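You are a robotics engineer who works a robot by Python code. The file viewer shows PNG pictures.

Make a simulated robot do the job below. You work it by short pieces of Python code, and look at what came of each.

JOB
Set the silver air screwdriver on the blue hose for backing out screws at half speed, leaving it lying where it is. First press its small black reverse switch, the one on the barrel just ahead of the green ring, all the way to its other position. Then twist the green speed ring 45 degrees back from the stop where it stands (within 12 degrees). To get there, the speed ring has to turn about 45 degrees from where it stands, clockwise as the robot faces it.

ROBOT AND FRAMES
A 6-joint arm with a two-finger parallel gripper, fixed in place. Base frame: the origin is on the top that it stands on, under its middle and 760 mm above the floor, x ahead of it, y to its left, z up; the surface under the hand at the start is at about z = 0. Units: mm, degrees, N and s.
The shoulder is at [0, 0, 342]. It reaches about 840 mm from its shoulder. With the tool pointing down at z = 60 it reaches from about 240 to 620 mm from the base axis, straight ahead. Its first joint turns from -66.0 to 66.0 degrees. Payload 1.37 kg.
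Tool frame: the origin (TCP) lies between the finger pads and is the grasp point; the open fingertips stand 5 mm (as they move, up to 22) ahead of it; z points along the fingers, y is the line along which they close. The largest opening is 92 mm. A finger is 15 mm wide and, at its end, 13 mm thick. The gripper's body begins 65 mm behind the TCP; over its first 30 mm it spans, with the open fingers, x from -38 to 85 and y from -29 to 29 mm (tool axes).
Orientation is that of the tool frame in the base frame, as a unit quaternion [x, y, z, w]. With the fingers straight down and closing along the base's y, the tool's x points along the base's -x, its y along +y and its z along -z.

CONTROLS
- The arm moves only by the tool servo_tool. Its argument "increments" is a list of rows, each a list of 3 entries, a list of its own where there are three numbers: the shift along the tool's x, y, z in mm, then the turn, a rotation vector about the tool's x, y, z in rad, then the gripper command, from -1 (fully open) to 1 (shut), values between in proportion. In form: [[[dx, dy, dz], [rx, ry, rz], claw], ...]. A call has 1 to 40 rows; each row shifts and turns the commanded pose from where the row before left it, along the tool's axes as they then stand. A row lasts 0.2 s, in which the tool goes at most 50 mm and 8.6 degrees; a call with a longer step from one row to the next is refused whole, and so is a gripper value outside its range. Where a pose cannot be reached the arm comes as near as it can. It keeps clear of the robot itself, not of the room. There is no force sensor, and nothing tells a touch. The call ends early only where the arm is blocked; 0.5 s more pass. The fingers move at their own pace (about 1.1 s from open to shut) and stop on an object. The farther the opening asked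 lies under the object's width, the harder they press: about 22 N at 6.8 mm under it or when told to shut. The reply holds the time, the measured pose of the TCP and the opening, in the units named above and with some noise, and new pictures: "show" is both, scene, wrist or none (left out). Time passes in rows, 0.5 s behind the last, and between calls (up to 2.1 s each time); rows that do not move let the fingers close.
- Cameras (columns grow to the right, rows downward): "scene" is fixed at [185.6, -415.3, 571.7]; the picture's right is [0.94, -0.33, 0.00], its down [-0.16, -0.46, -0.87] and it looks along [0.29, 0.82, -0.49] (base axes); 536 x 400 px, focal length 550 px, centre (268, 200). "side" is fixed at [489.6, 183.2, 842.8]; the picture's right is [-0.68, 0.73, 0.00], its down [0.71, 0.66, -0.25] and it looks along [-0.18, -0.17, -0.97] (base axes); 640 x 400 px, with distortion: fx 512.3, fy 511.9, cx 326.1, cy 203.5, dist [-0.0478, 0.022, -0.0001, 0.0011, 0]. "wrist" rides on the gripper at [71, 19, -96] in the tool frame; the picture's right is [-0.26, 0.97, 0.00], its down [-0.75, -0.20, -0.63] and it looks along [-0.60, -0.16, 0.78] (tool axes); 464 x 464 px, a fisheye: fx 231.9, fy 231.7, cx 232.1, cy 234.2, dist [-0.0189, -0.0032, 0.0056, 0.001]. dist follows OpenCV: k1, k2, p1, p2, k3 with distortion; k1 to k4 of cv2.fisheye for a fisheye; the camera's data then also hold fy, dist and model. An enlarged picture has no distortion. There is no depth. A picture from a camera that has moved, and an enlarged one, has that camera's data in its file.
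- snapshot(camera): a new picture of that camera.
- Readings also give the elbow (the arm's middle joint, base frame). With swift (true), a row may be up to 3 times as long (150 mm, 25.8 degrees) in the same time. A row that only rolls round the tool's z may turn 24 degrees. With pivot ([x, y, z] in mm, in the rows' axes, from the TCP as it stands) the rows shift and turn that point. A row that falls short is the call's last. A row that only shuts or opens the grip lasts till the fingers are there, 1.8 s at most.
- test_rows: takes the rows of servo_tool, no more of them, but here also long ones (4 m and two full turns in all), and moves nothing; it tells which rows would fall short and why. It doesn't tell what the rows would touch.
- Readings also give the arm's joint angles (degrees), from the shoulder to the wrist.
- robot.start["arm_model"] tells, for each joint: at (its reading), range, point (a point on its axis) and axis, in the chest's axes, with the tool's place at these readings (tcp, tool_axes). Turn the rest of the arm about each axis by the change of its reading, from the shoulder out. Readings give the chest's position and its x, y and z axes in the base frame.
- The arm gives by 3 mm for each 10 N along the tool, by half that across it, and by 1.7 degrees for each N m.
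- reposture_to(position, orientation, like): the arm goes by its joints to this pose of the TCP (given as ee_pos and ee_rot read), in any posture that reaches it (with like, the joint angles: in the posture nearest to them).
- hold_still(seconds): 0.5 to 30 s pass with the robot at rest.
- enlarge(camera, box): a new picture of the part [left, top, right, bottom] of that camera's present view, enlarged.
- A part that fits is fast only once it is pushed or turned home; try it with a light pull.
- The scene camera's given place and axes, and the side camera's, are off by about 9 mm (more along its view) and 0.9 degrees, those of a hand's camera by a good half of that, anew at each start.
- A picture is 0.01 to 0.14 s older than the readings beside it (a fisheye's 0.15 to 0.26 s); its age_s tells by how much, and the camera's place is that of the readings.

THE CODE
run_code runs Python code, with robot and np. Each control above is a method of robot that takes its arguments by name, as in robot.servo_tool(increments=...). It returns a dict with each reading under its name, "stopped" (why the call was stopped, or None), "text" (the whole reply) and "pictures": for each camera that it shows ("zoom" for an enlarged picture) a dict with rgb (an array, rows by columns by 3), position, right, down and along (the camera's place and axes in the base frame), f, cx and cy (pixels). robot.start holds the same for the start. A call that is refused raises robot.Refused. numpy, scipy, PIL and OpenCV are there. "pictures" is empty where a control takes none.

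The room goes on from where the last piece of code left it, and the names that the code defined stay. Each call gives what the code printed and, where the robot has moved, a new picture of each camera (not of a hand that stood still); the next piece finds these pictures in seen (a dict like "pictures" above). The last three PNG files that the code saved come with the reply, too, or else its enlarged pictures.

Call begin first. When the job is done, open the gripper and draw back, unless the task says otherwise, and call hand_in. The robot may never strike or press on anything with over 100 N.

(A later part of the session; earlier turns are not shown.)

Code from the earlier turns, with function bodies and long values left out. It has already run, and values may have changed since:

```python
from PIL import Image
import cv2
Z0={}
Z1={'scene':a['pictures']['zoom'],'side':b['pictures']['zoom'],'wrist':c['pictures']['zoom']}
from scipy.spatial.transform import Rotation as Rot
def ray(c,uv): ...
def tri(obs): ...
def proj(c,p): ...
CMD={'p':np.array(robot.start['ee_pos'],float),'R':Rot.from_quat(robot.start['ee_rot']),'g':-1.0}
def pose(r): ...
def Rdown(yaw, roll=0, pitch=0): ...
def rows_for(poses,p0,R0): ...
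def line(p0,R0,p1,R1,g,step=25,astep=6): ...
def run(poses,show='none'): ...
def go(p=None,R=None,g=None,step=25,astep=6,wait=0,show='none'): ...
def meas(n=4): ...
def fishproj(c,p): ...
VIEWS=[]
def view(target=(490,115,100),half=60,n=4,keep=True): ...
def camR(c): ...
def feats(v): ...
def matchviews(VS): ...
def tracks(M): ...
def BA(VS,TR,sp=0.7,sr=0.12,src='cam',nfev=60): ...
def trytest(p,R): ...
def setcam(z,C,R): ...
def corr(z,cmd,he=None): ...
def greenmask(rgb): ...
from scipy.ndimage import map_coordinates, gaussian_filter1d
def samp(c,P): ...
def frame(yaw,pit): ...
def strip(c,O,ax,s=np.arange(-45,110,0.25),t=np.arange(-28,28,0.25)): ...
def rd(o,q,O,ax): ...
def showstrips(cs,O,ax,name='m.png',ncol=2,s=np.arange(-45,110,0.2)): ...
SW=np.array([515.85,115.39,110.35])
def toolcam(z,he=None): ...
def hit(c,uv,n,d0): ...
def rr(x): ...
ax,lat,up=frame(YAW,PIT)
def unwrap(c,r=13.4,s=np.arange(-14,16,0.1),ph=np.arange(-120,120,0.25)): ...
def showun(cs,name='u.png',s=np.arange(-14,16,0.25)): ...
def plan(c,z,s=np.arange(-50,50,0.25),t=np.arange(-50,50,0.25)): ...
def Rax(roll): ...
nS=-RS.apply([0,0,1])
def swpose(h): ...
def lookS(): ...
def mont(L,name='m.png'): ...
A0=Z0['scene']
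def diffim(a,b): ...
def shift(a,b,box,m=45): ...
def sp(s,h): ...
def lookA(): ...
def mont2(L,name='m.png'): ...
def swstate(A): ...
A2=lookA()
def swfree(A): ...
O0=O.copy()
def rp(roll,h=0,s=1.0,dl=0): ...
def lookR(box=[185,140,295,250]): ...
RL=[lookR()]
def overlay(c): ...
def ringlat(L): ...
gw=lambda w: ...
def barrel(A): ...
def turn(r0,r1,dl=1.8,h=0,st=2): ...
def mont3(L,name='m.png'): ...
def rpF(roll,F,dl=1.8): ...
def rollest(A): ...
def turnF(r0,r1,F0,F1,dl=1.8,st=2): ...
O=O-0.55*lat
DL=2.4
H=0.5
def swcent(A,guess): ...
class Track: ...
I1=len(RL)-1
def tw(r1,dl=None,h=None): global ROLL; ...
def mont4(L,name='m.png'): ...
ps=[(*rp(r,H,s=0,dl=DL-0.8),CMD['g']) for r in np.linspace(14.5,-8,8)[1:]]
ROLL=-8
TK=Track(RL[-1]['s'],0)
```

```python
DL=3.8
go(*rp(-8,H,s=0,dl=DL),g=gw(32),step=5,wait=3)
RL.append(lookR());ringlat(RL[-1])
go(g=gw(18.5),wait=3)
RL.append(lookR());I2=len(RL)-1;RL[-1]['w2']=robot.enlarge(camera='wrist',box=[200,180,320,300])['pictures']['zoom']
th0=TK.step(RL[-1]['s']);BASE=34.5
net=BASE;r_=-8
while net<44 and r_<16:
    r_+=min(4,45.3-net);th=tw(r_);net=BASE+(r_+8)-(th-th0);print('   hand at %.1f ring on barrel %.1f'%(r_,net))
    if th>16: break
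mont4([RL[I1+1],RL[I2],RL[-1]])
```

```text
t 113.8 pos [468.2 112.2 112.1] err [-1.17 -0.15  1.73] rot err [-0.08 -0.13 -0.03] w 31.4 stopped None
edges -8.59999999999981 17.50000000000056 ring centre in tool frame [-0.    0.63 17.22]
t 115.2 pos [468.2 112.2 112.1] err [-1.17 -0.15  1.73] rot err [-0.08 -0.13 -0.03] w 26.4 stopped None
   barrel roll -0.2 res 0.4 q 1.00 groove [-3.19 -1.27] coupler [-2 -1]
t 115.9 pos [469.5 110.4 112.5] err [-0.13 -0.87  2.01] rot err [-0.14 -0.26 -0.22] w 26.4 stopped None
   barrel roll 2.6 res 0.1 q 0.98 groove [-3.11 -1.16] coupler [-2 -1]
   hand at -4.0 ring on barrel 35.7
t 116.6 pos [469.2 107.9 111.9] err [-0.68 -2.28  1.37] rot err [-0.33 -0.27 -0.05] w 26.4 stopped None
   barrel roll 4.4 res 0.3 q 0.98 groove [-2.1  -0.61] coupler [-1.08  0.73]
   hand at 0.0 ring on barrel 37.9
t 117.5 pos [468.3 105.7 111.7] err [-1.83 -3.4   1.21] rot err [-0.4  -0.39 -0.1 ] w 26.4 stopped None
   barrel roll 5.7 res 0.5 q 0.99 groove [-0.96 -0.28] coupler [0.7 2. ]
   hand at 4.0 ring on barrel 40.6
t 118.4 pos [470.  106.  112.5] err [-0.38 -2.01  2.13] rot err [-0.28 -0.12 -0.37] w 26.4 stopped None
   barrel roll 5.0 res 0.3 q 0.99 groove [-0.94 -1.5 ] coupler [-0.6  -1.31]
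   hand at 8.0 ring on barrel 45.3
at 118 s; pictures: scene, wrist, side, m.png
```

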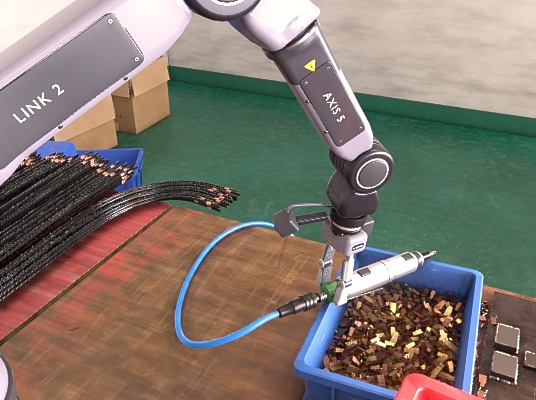

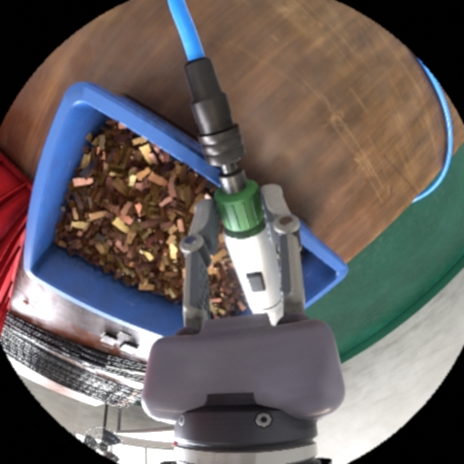

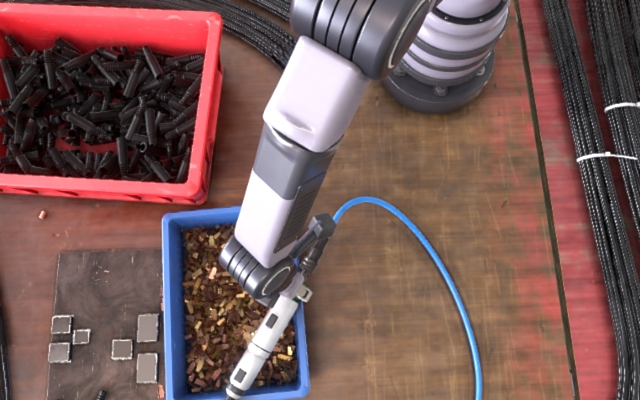

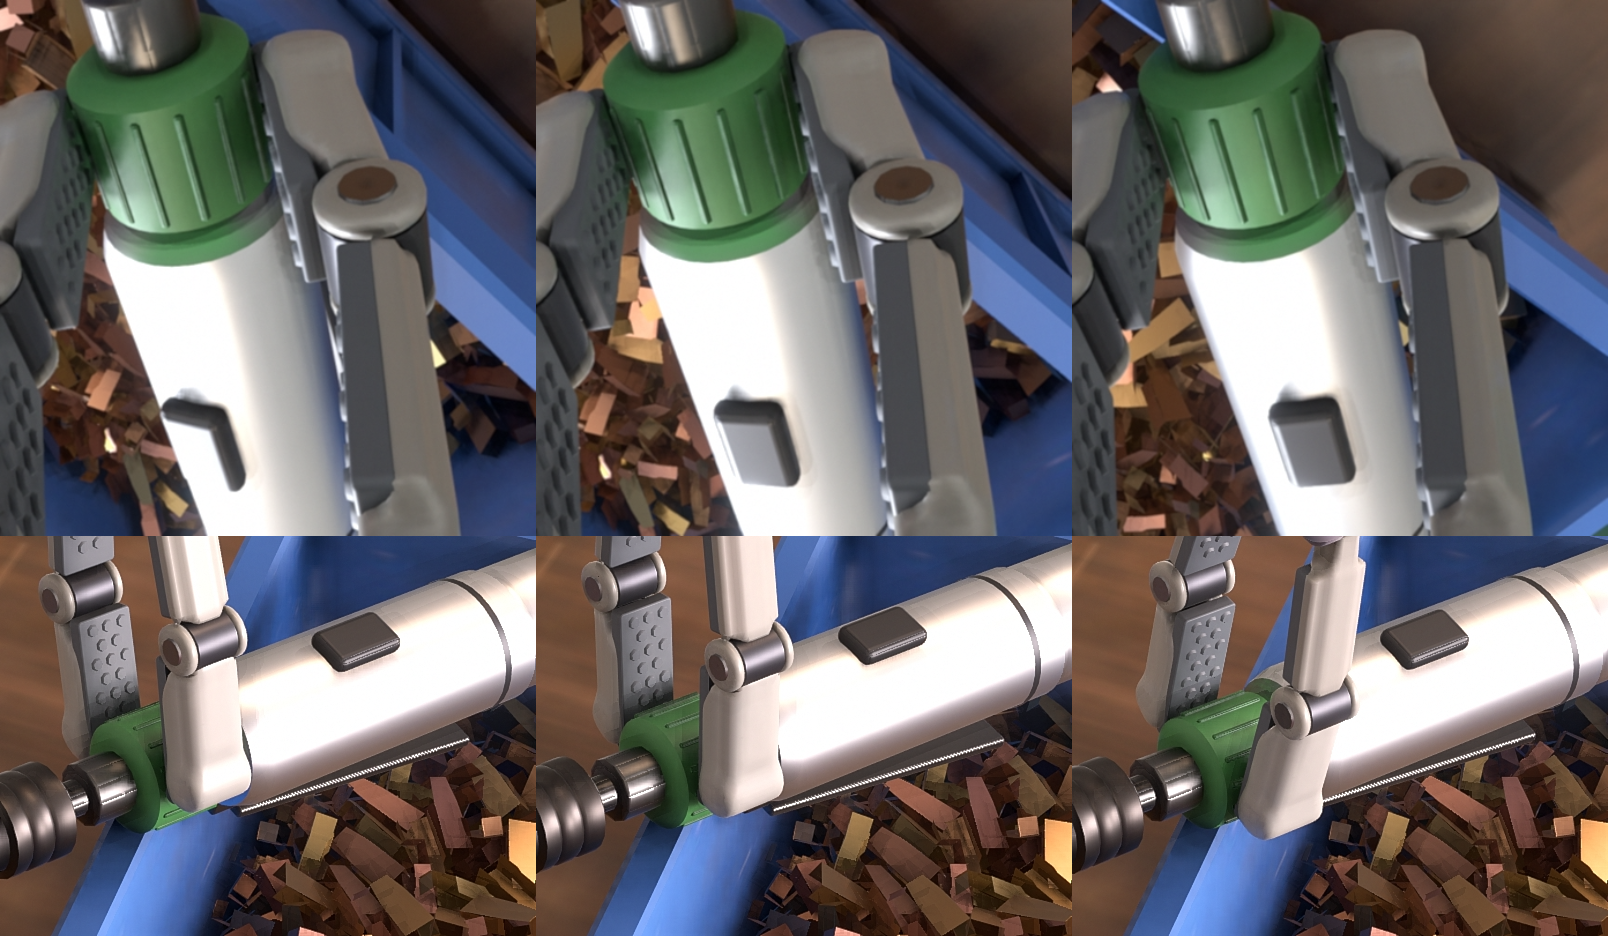

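```python
tw(3.5,dl=3.2)
go(g=gw(42),wait=3)
go(*rp(3.5,40,s=0,dl=3.2),step=8)
go([500,120,220],Rdown(13.6),g=-1,step=15,wait=4)
robot.hold_still(seconds=3)
VF=view(n=1,keep=False);VF['c']=corr(VF['z'],VF['cmd'])
A4=lookA();TK.step(A4);swfree(A4)
def ribs_and_switch(c):
    # recentre on the ring outline in this view, then read rib and switch angles
    im,P,s,t=strip(c,O0,ax,np.arange(-2,6.1,1),np.arange(-22,22,0.05))
    gn=np.median((im[...,1]-np.maximum(im[...,0],im[...,2]))/(im.sum(-1)/3+20),1)>0.04;i0=len(t)//2
    lo=i0-np.argmin(gn[i0::-1]);hi=i0+np.argmin(gn[i0:]);Oc=P[(lo+hi)//2,2]
    ph=np.arange(-50,45,0.25);a=np.radians(ph);N=np.cos(a)[:,None]*up-np.sin(a)[:,None]*lat
    g=samp(c,Oc+np.arange(-4,7,0.5)[:,None,None]*ax+13.4*N[None]).mean((0,2));g=g-gaussian_filter1d(g,40)
    phase=np.degrees(np.angle(np.sum(-g*np.exp(1j*a*15))))/15
    ss=np.arange(25,80,0.1);g2=samp(c,Oc+ss[:,None,None]*ax+18*N[None]).mean(-1)[:,(ph>-20)&(ph<35)]<170
    i,j=np.nonzero(g2)
    print('width %.1f rib phase %.1f switch angle %.1f switch s %.1f'%(t[hi]-t[lo],phase,ph[(ph>-20)&(ph<35)][j].mean(),ss[i].mean()))
ribs_and_switch(VIEWS[0]['c']);ribs_and_switch(VF['c'])
Image.fromarray(np.hstack([VIEWS[0]['z']['rgb'],VF['z']['rgb']])).resize((1392,696),Image.BICUBIC).save('m.png')
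Image.fromarray(cv2.resize(diffim(A0,A4),None,fx=2,fy=2,interpolation=cv2.INTER_CUBIC)).save('d.png')
```

```text
t 119.3 pos [469.2 106.2 112.9] err [-1.04 -2.45  2.4 ] rot err [-0.04 -0.17 -0.34] w 26.4 stopped None
   barrel roll -0.3 res 0.4 q 0.96 groove [-3.82 -0.45] coupler [-2  0]
t 120.7 pos [469.2 106.2 112.8] err [-1.04 -2.45  2.3 ] rot err [-0.04 -0.17 -0.34] w 41.7 stopped None
t 122.1 pos [471.1 104.5 152.8] err [-0.93 -2.09  2.9 ] rot err [-0.04 -0.17 -0.34] w 41.7 stopped None
t 124.2 pos [500.3 116.5 222.2] err [ 0.3 -3.5  2.2] rot err [-0.33 -0.15 -0.27] w 91.5 stopped None
   barrel roll -5.3 res 0.8 q 0.97 groove [-6.03 -1.3 ] coupler [-2 -3]
switch travel 6.17 0.97 groove (array([-5.13, -1.99]), 0.99) bit side lever (array([-0.07,  0.96]), 0.91)
width 27.3 rib phase -6.3 switch angle 4.9 switch s 45.9
width 27.3 rib phase 6.2 switch angle 0.3 switch s 51.9
at 128 s; pictures: scene, wrist, side, m.png, d.png
```

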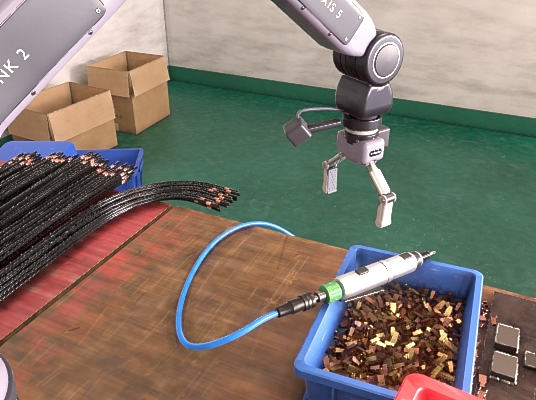

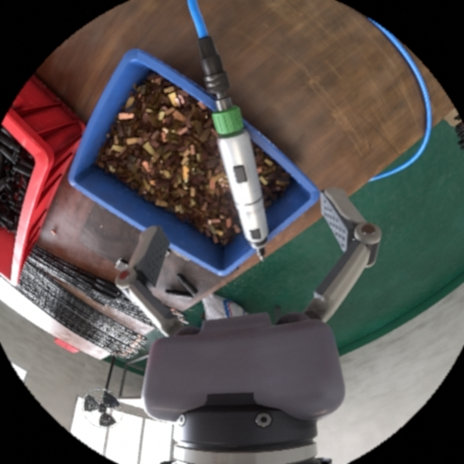

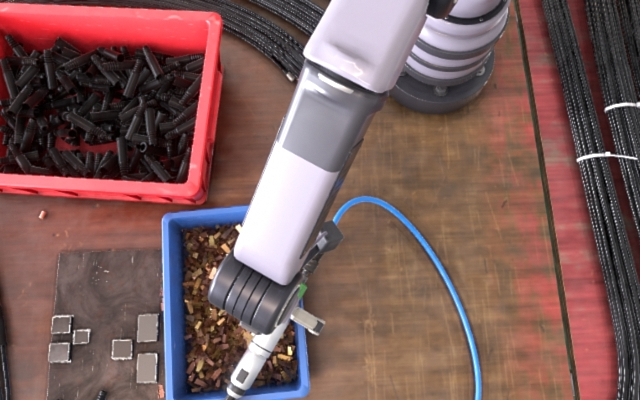

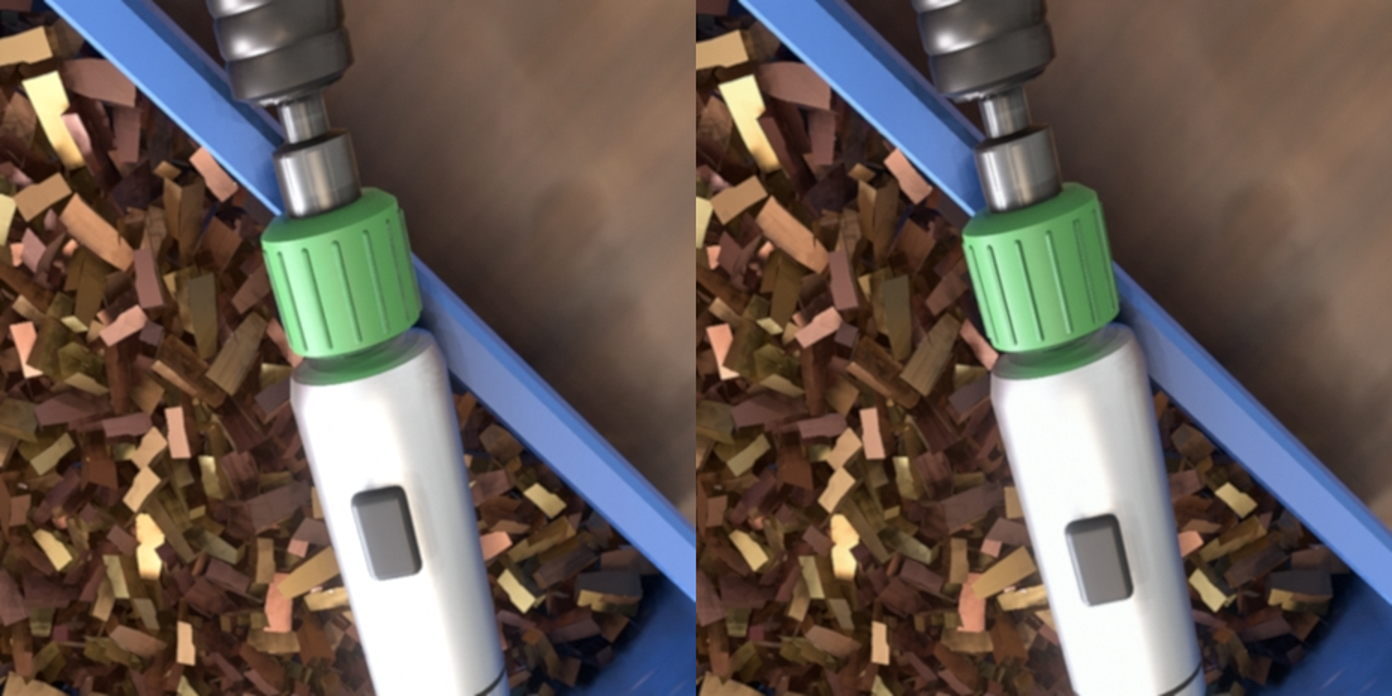

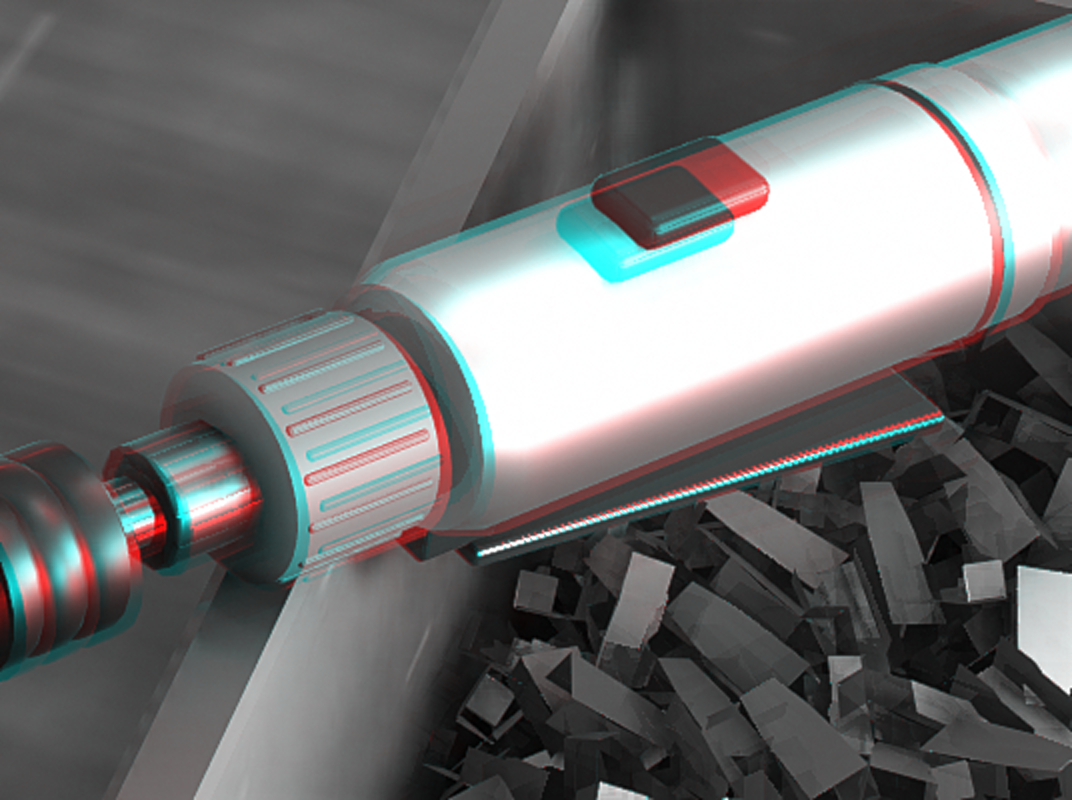

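```python
ref=[];fin=[]
def ribsw(c,Oin):
    Oc=Oin.copy()
    im,P,s,t=strip(c,Oc,ax,np.arange(-2,6.1,1),np.arange(-22,22,0.05))
    gn=np.median((im[...,1]-np.maximum(im[...,0],im[...,2]))/(im.sum(-1)/3+20),1)>0.05;i0=len(t)//2
    lo=i0-np.argmin(gn[i0::-1]);hi=i0+np.argmin(gn[i0:]);Oc=P[(lo+hi)//2,2]
    v=c['position']-Oc;pc=np.degrees(np.arctan2(-v@lat,v@up))
    ph=np.arange(-36,36,0.25)+pc;a=np.radians(ph);N=np.cos(a)[:,None]*up-np.sin(a)[:,None]*lat
    g=samp(c,Oc+np.arange(-4,7,0.5)[:,None,None]*ax+13.4*N[None]).mean((0,2));g=g-gaussian_filter1d(g,30)
    phase=np.degrees(np.angle(np.sum(-g*np.exp(1j*a*15))))/15
    ph=np.arange(-24,32,0.25);a=np.radians(ph);N=np.cos(a)[:,None]*up-np.sin(a)[:,None]*lat
    ss=np.arange(28,75,0.1);g2=samp(c,Oc+ss[:,None,None]*ax+18*N[None]).mean(-1)<170
    i,j=np.nonzero(g2)
    # ring's front edge, as a reference along the barrel
    a=np.radians(pc);n0=np.cos(a)*up-np.sin(a)*lat;s2=np.arange(-16,5,0.05)
    return np.array([t[hi]-t[lo],phase,ph[j].mean(),ss[i].mean()]),Oc
FV=[VF]
for k in (1,3):
    go(VIEWS[k]['cmd'][0],VIEWS[k]['cmd'][1],wait=2)
    d=view(n=1,keep=False);d['c']=corr(d['z'],d['cmd']);FV.append(d)
ims=[]
for k,d in zip((0,1,3),FV):
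    a_,Oa=ribsw(VIEWS[k]['c'],O0);b_,Ob=ribsw(d['c'],O0)
    print(k,a_,b_,'ring on barrel mod 24: %.1f'%(((b_[1]-b_[2])-(a_[1]-a_[2]))%24))
    for c,Oc in ((VIEWS[k]['c'],Oa),(d['c'],Ob)):
        im=np.nan_to_num(strip(c,Oc,ax,np.arange(-20,100,0.14),np.arange(-19,19,0.14))[0]).astype(np.uint8).copy();im[len(im)//2,::4]=(255,0,0);ims.append(im)
Image.fromarray(np.vstack([np.hstack(ims[i:i+2]) for i in (0,2,4)])).save('m.png')
A5=lookA();print('still?',shift(A4,A5,(290,62,390,128),10),shift(A4,A5,(85,155,230,295),10))
```

```text
t 129.7 pos [498.7 117.7 221.8] err [-1.3 -2.3  1.8] rot err [ 0.11 -0.2   0.  ] w 91.5 stopped None
t 134.0 pos [499.  107.3 217.4] err [-1.  -2.7  2.4] rot err [-0.03 -0.11 -0.64] w 91.5 stopped None
0 [27.25 -8.02  4.92 45.95] [27.25  7.33 -0.13 51.88] ring on barrel mod 24: 20.4
1 [27.6  -4.78  4.73 46.2 ] [27.15  6.97  1.62 52.5 ] ring on barrel mod 24: 14.9
3 [27.2  -8.26  4.99 46.02] [26.85  6.57  0.29 53.22] ring on barrel mod 24: 19.5
still? (array([0.  , 0.01]), 1.0) (array([0., 0.]), 1.0)
at 134 s; pictures: scene, wrist, side, m.png
```

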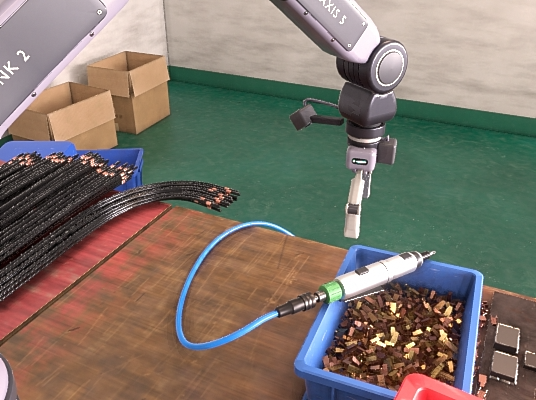

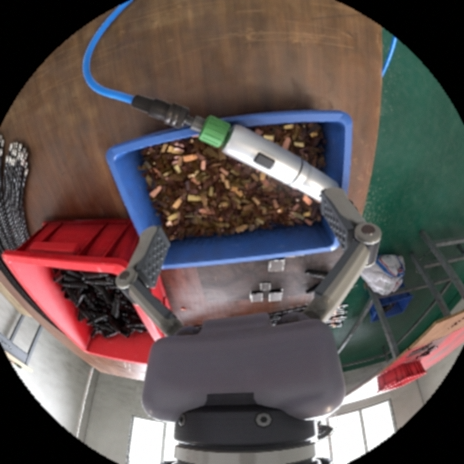

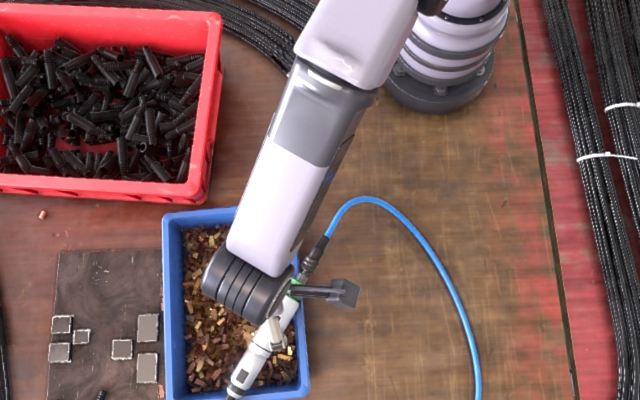

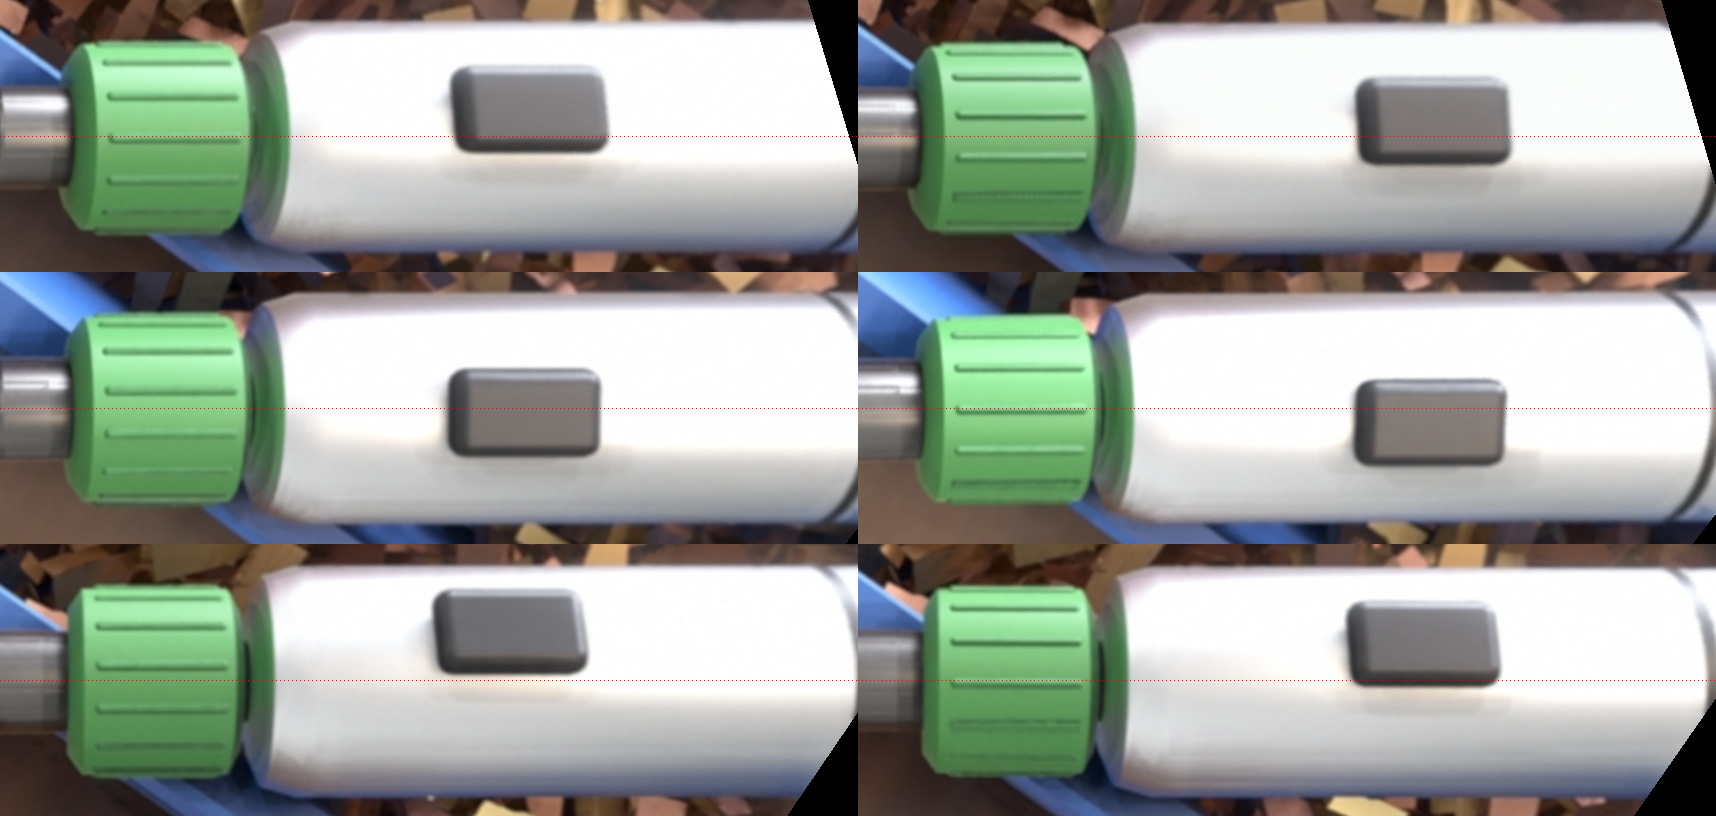

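```python
go(np.array(robot.start['ee_pos']),Rot.from_quat(robot.start['ee_rot']),g=-1,step=20,wait=2)
S1=robot.enlarge(camera='side',box=[235,262,342,329])['pictures']['zoom']
S1b=robot.enlarge(camera='side',box=[200,230,360,400])['pictures']['zoom']
pxs=proj(S1,SW+ax)-proj(S1,SW);pls=proj(S1,SW+lat)-proj(S1,SW);Mx=np.c_[pxs,pls]
a_,q=shift(Z0['side'],S1,(198,266,286,366),45);b_,q2=shift(Z0['side'],S1,(262,172,382,250),20);c_,q3=shift(Z0['side'],S1,(350,20,470,125),20)
print('switch',np.linalg.solve(Mx,a_),q,'barrel end',np.linalg.solve(Mx,b_),q2,'inlet',np.linalg.solve(Mx,c_),q3)
pxs=proj(S1b,SW+ax)-proj(S1b,SW);pls=proj(S1b,SW+lat)-proj(S1b,SW);Mb=np.c_[pxs,pls]
for n_,bx in (('switch',(291,176,330,220)),('pad2',(210,316,249,360)),('groove',(255,258,297,292))):
    a_,q=shift(Z1['side'],S1b,bx,20);print(n_,np.linalg.solve(Mb,a_),q)
Image.fromarray(np.vstack([Z0['side']['rgb'],S1['rgb']])).save('m.png')
s1=robot.snapshot(camera='scene')['pictures']['scene'];s2=robot.snapshot(camera='side')['pictures']['side']
Image.fromarray(np.hstack([diffim(robot.start['pictures']['scene'],s1),diffim(robot.start['pictures']['side'],s2)])).save('d.png')
```

```text
t 136.6 pos [436.5 199.1 332. ] err [ 0.  -0.3  2.8] rot err [-0.11 -0.23 -0.23] w 91.5 stopped None
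switch [6.88 2.49] 0.9 barrel end [-0.43  1.33] 0.99 inlet [-0.46  1.64] 0.94
switch [7.57 2.41] 0.96
pad2 [-0.41  2.04] 0.95
groove [-0.5   1.93] 0.99
at 137 s; pictures: scene, wrist, side, m.png, d.png
```

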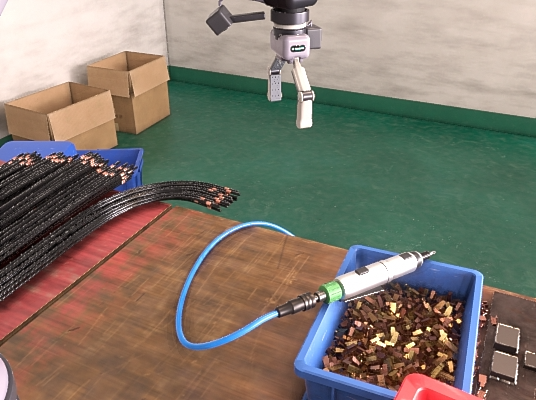

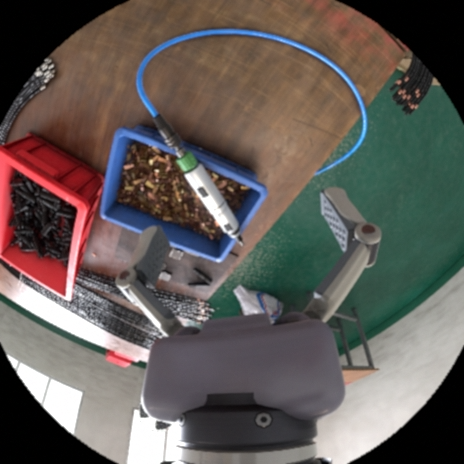

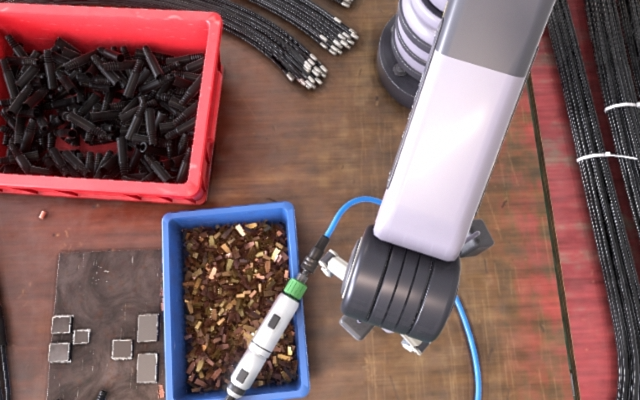

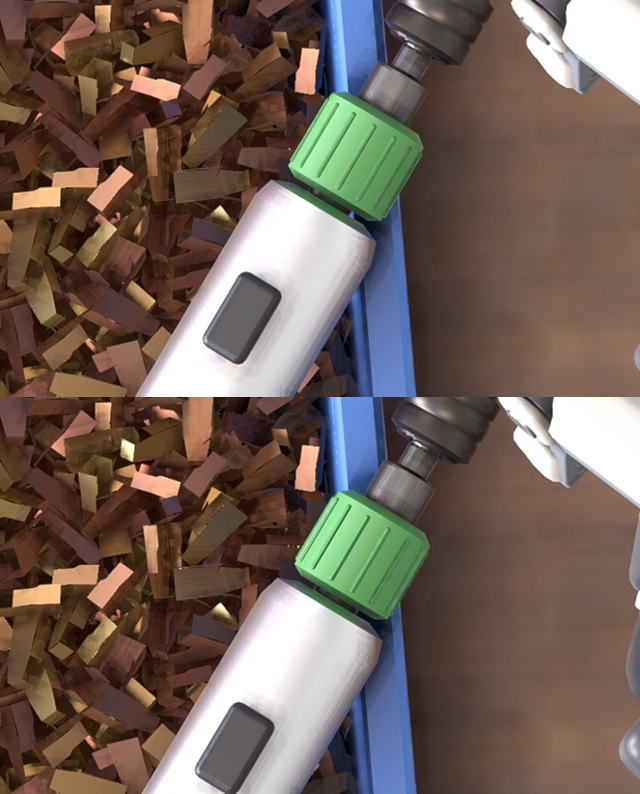

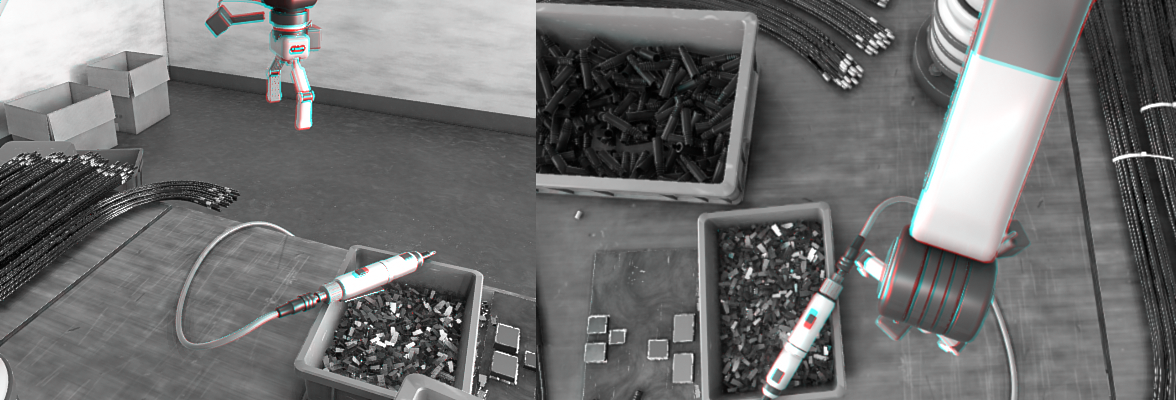

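Request:
hand_in()

```text
Handed in.
```

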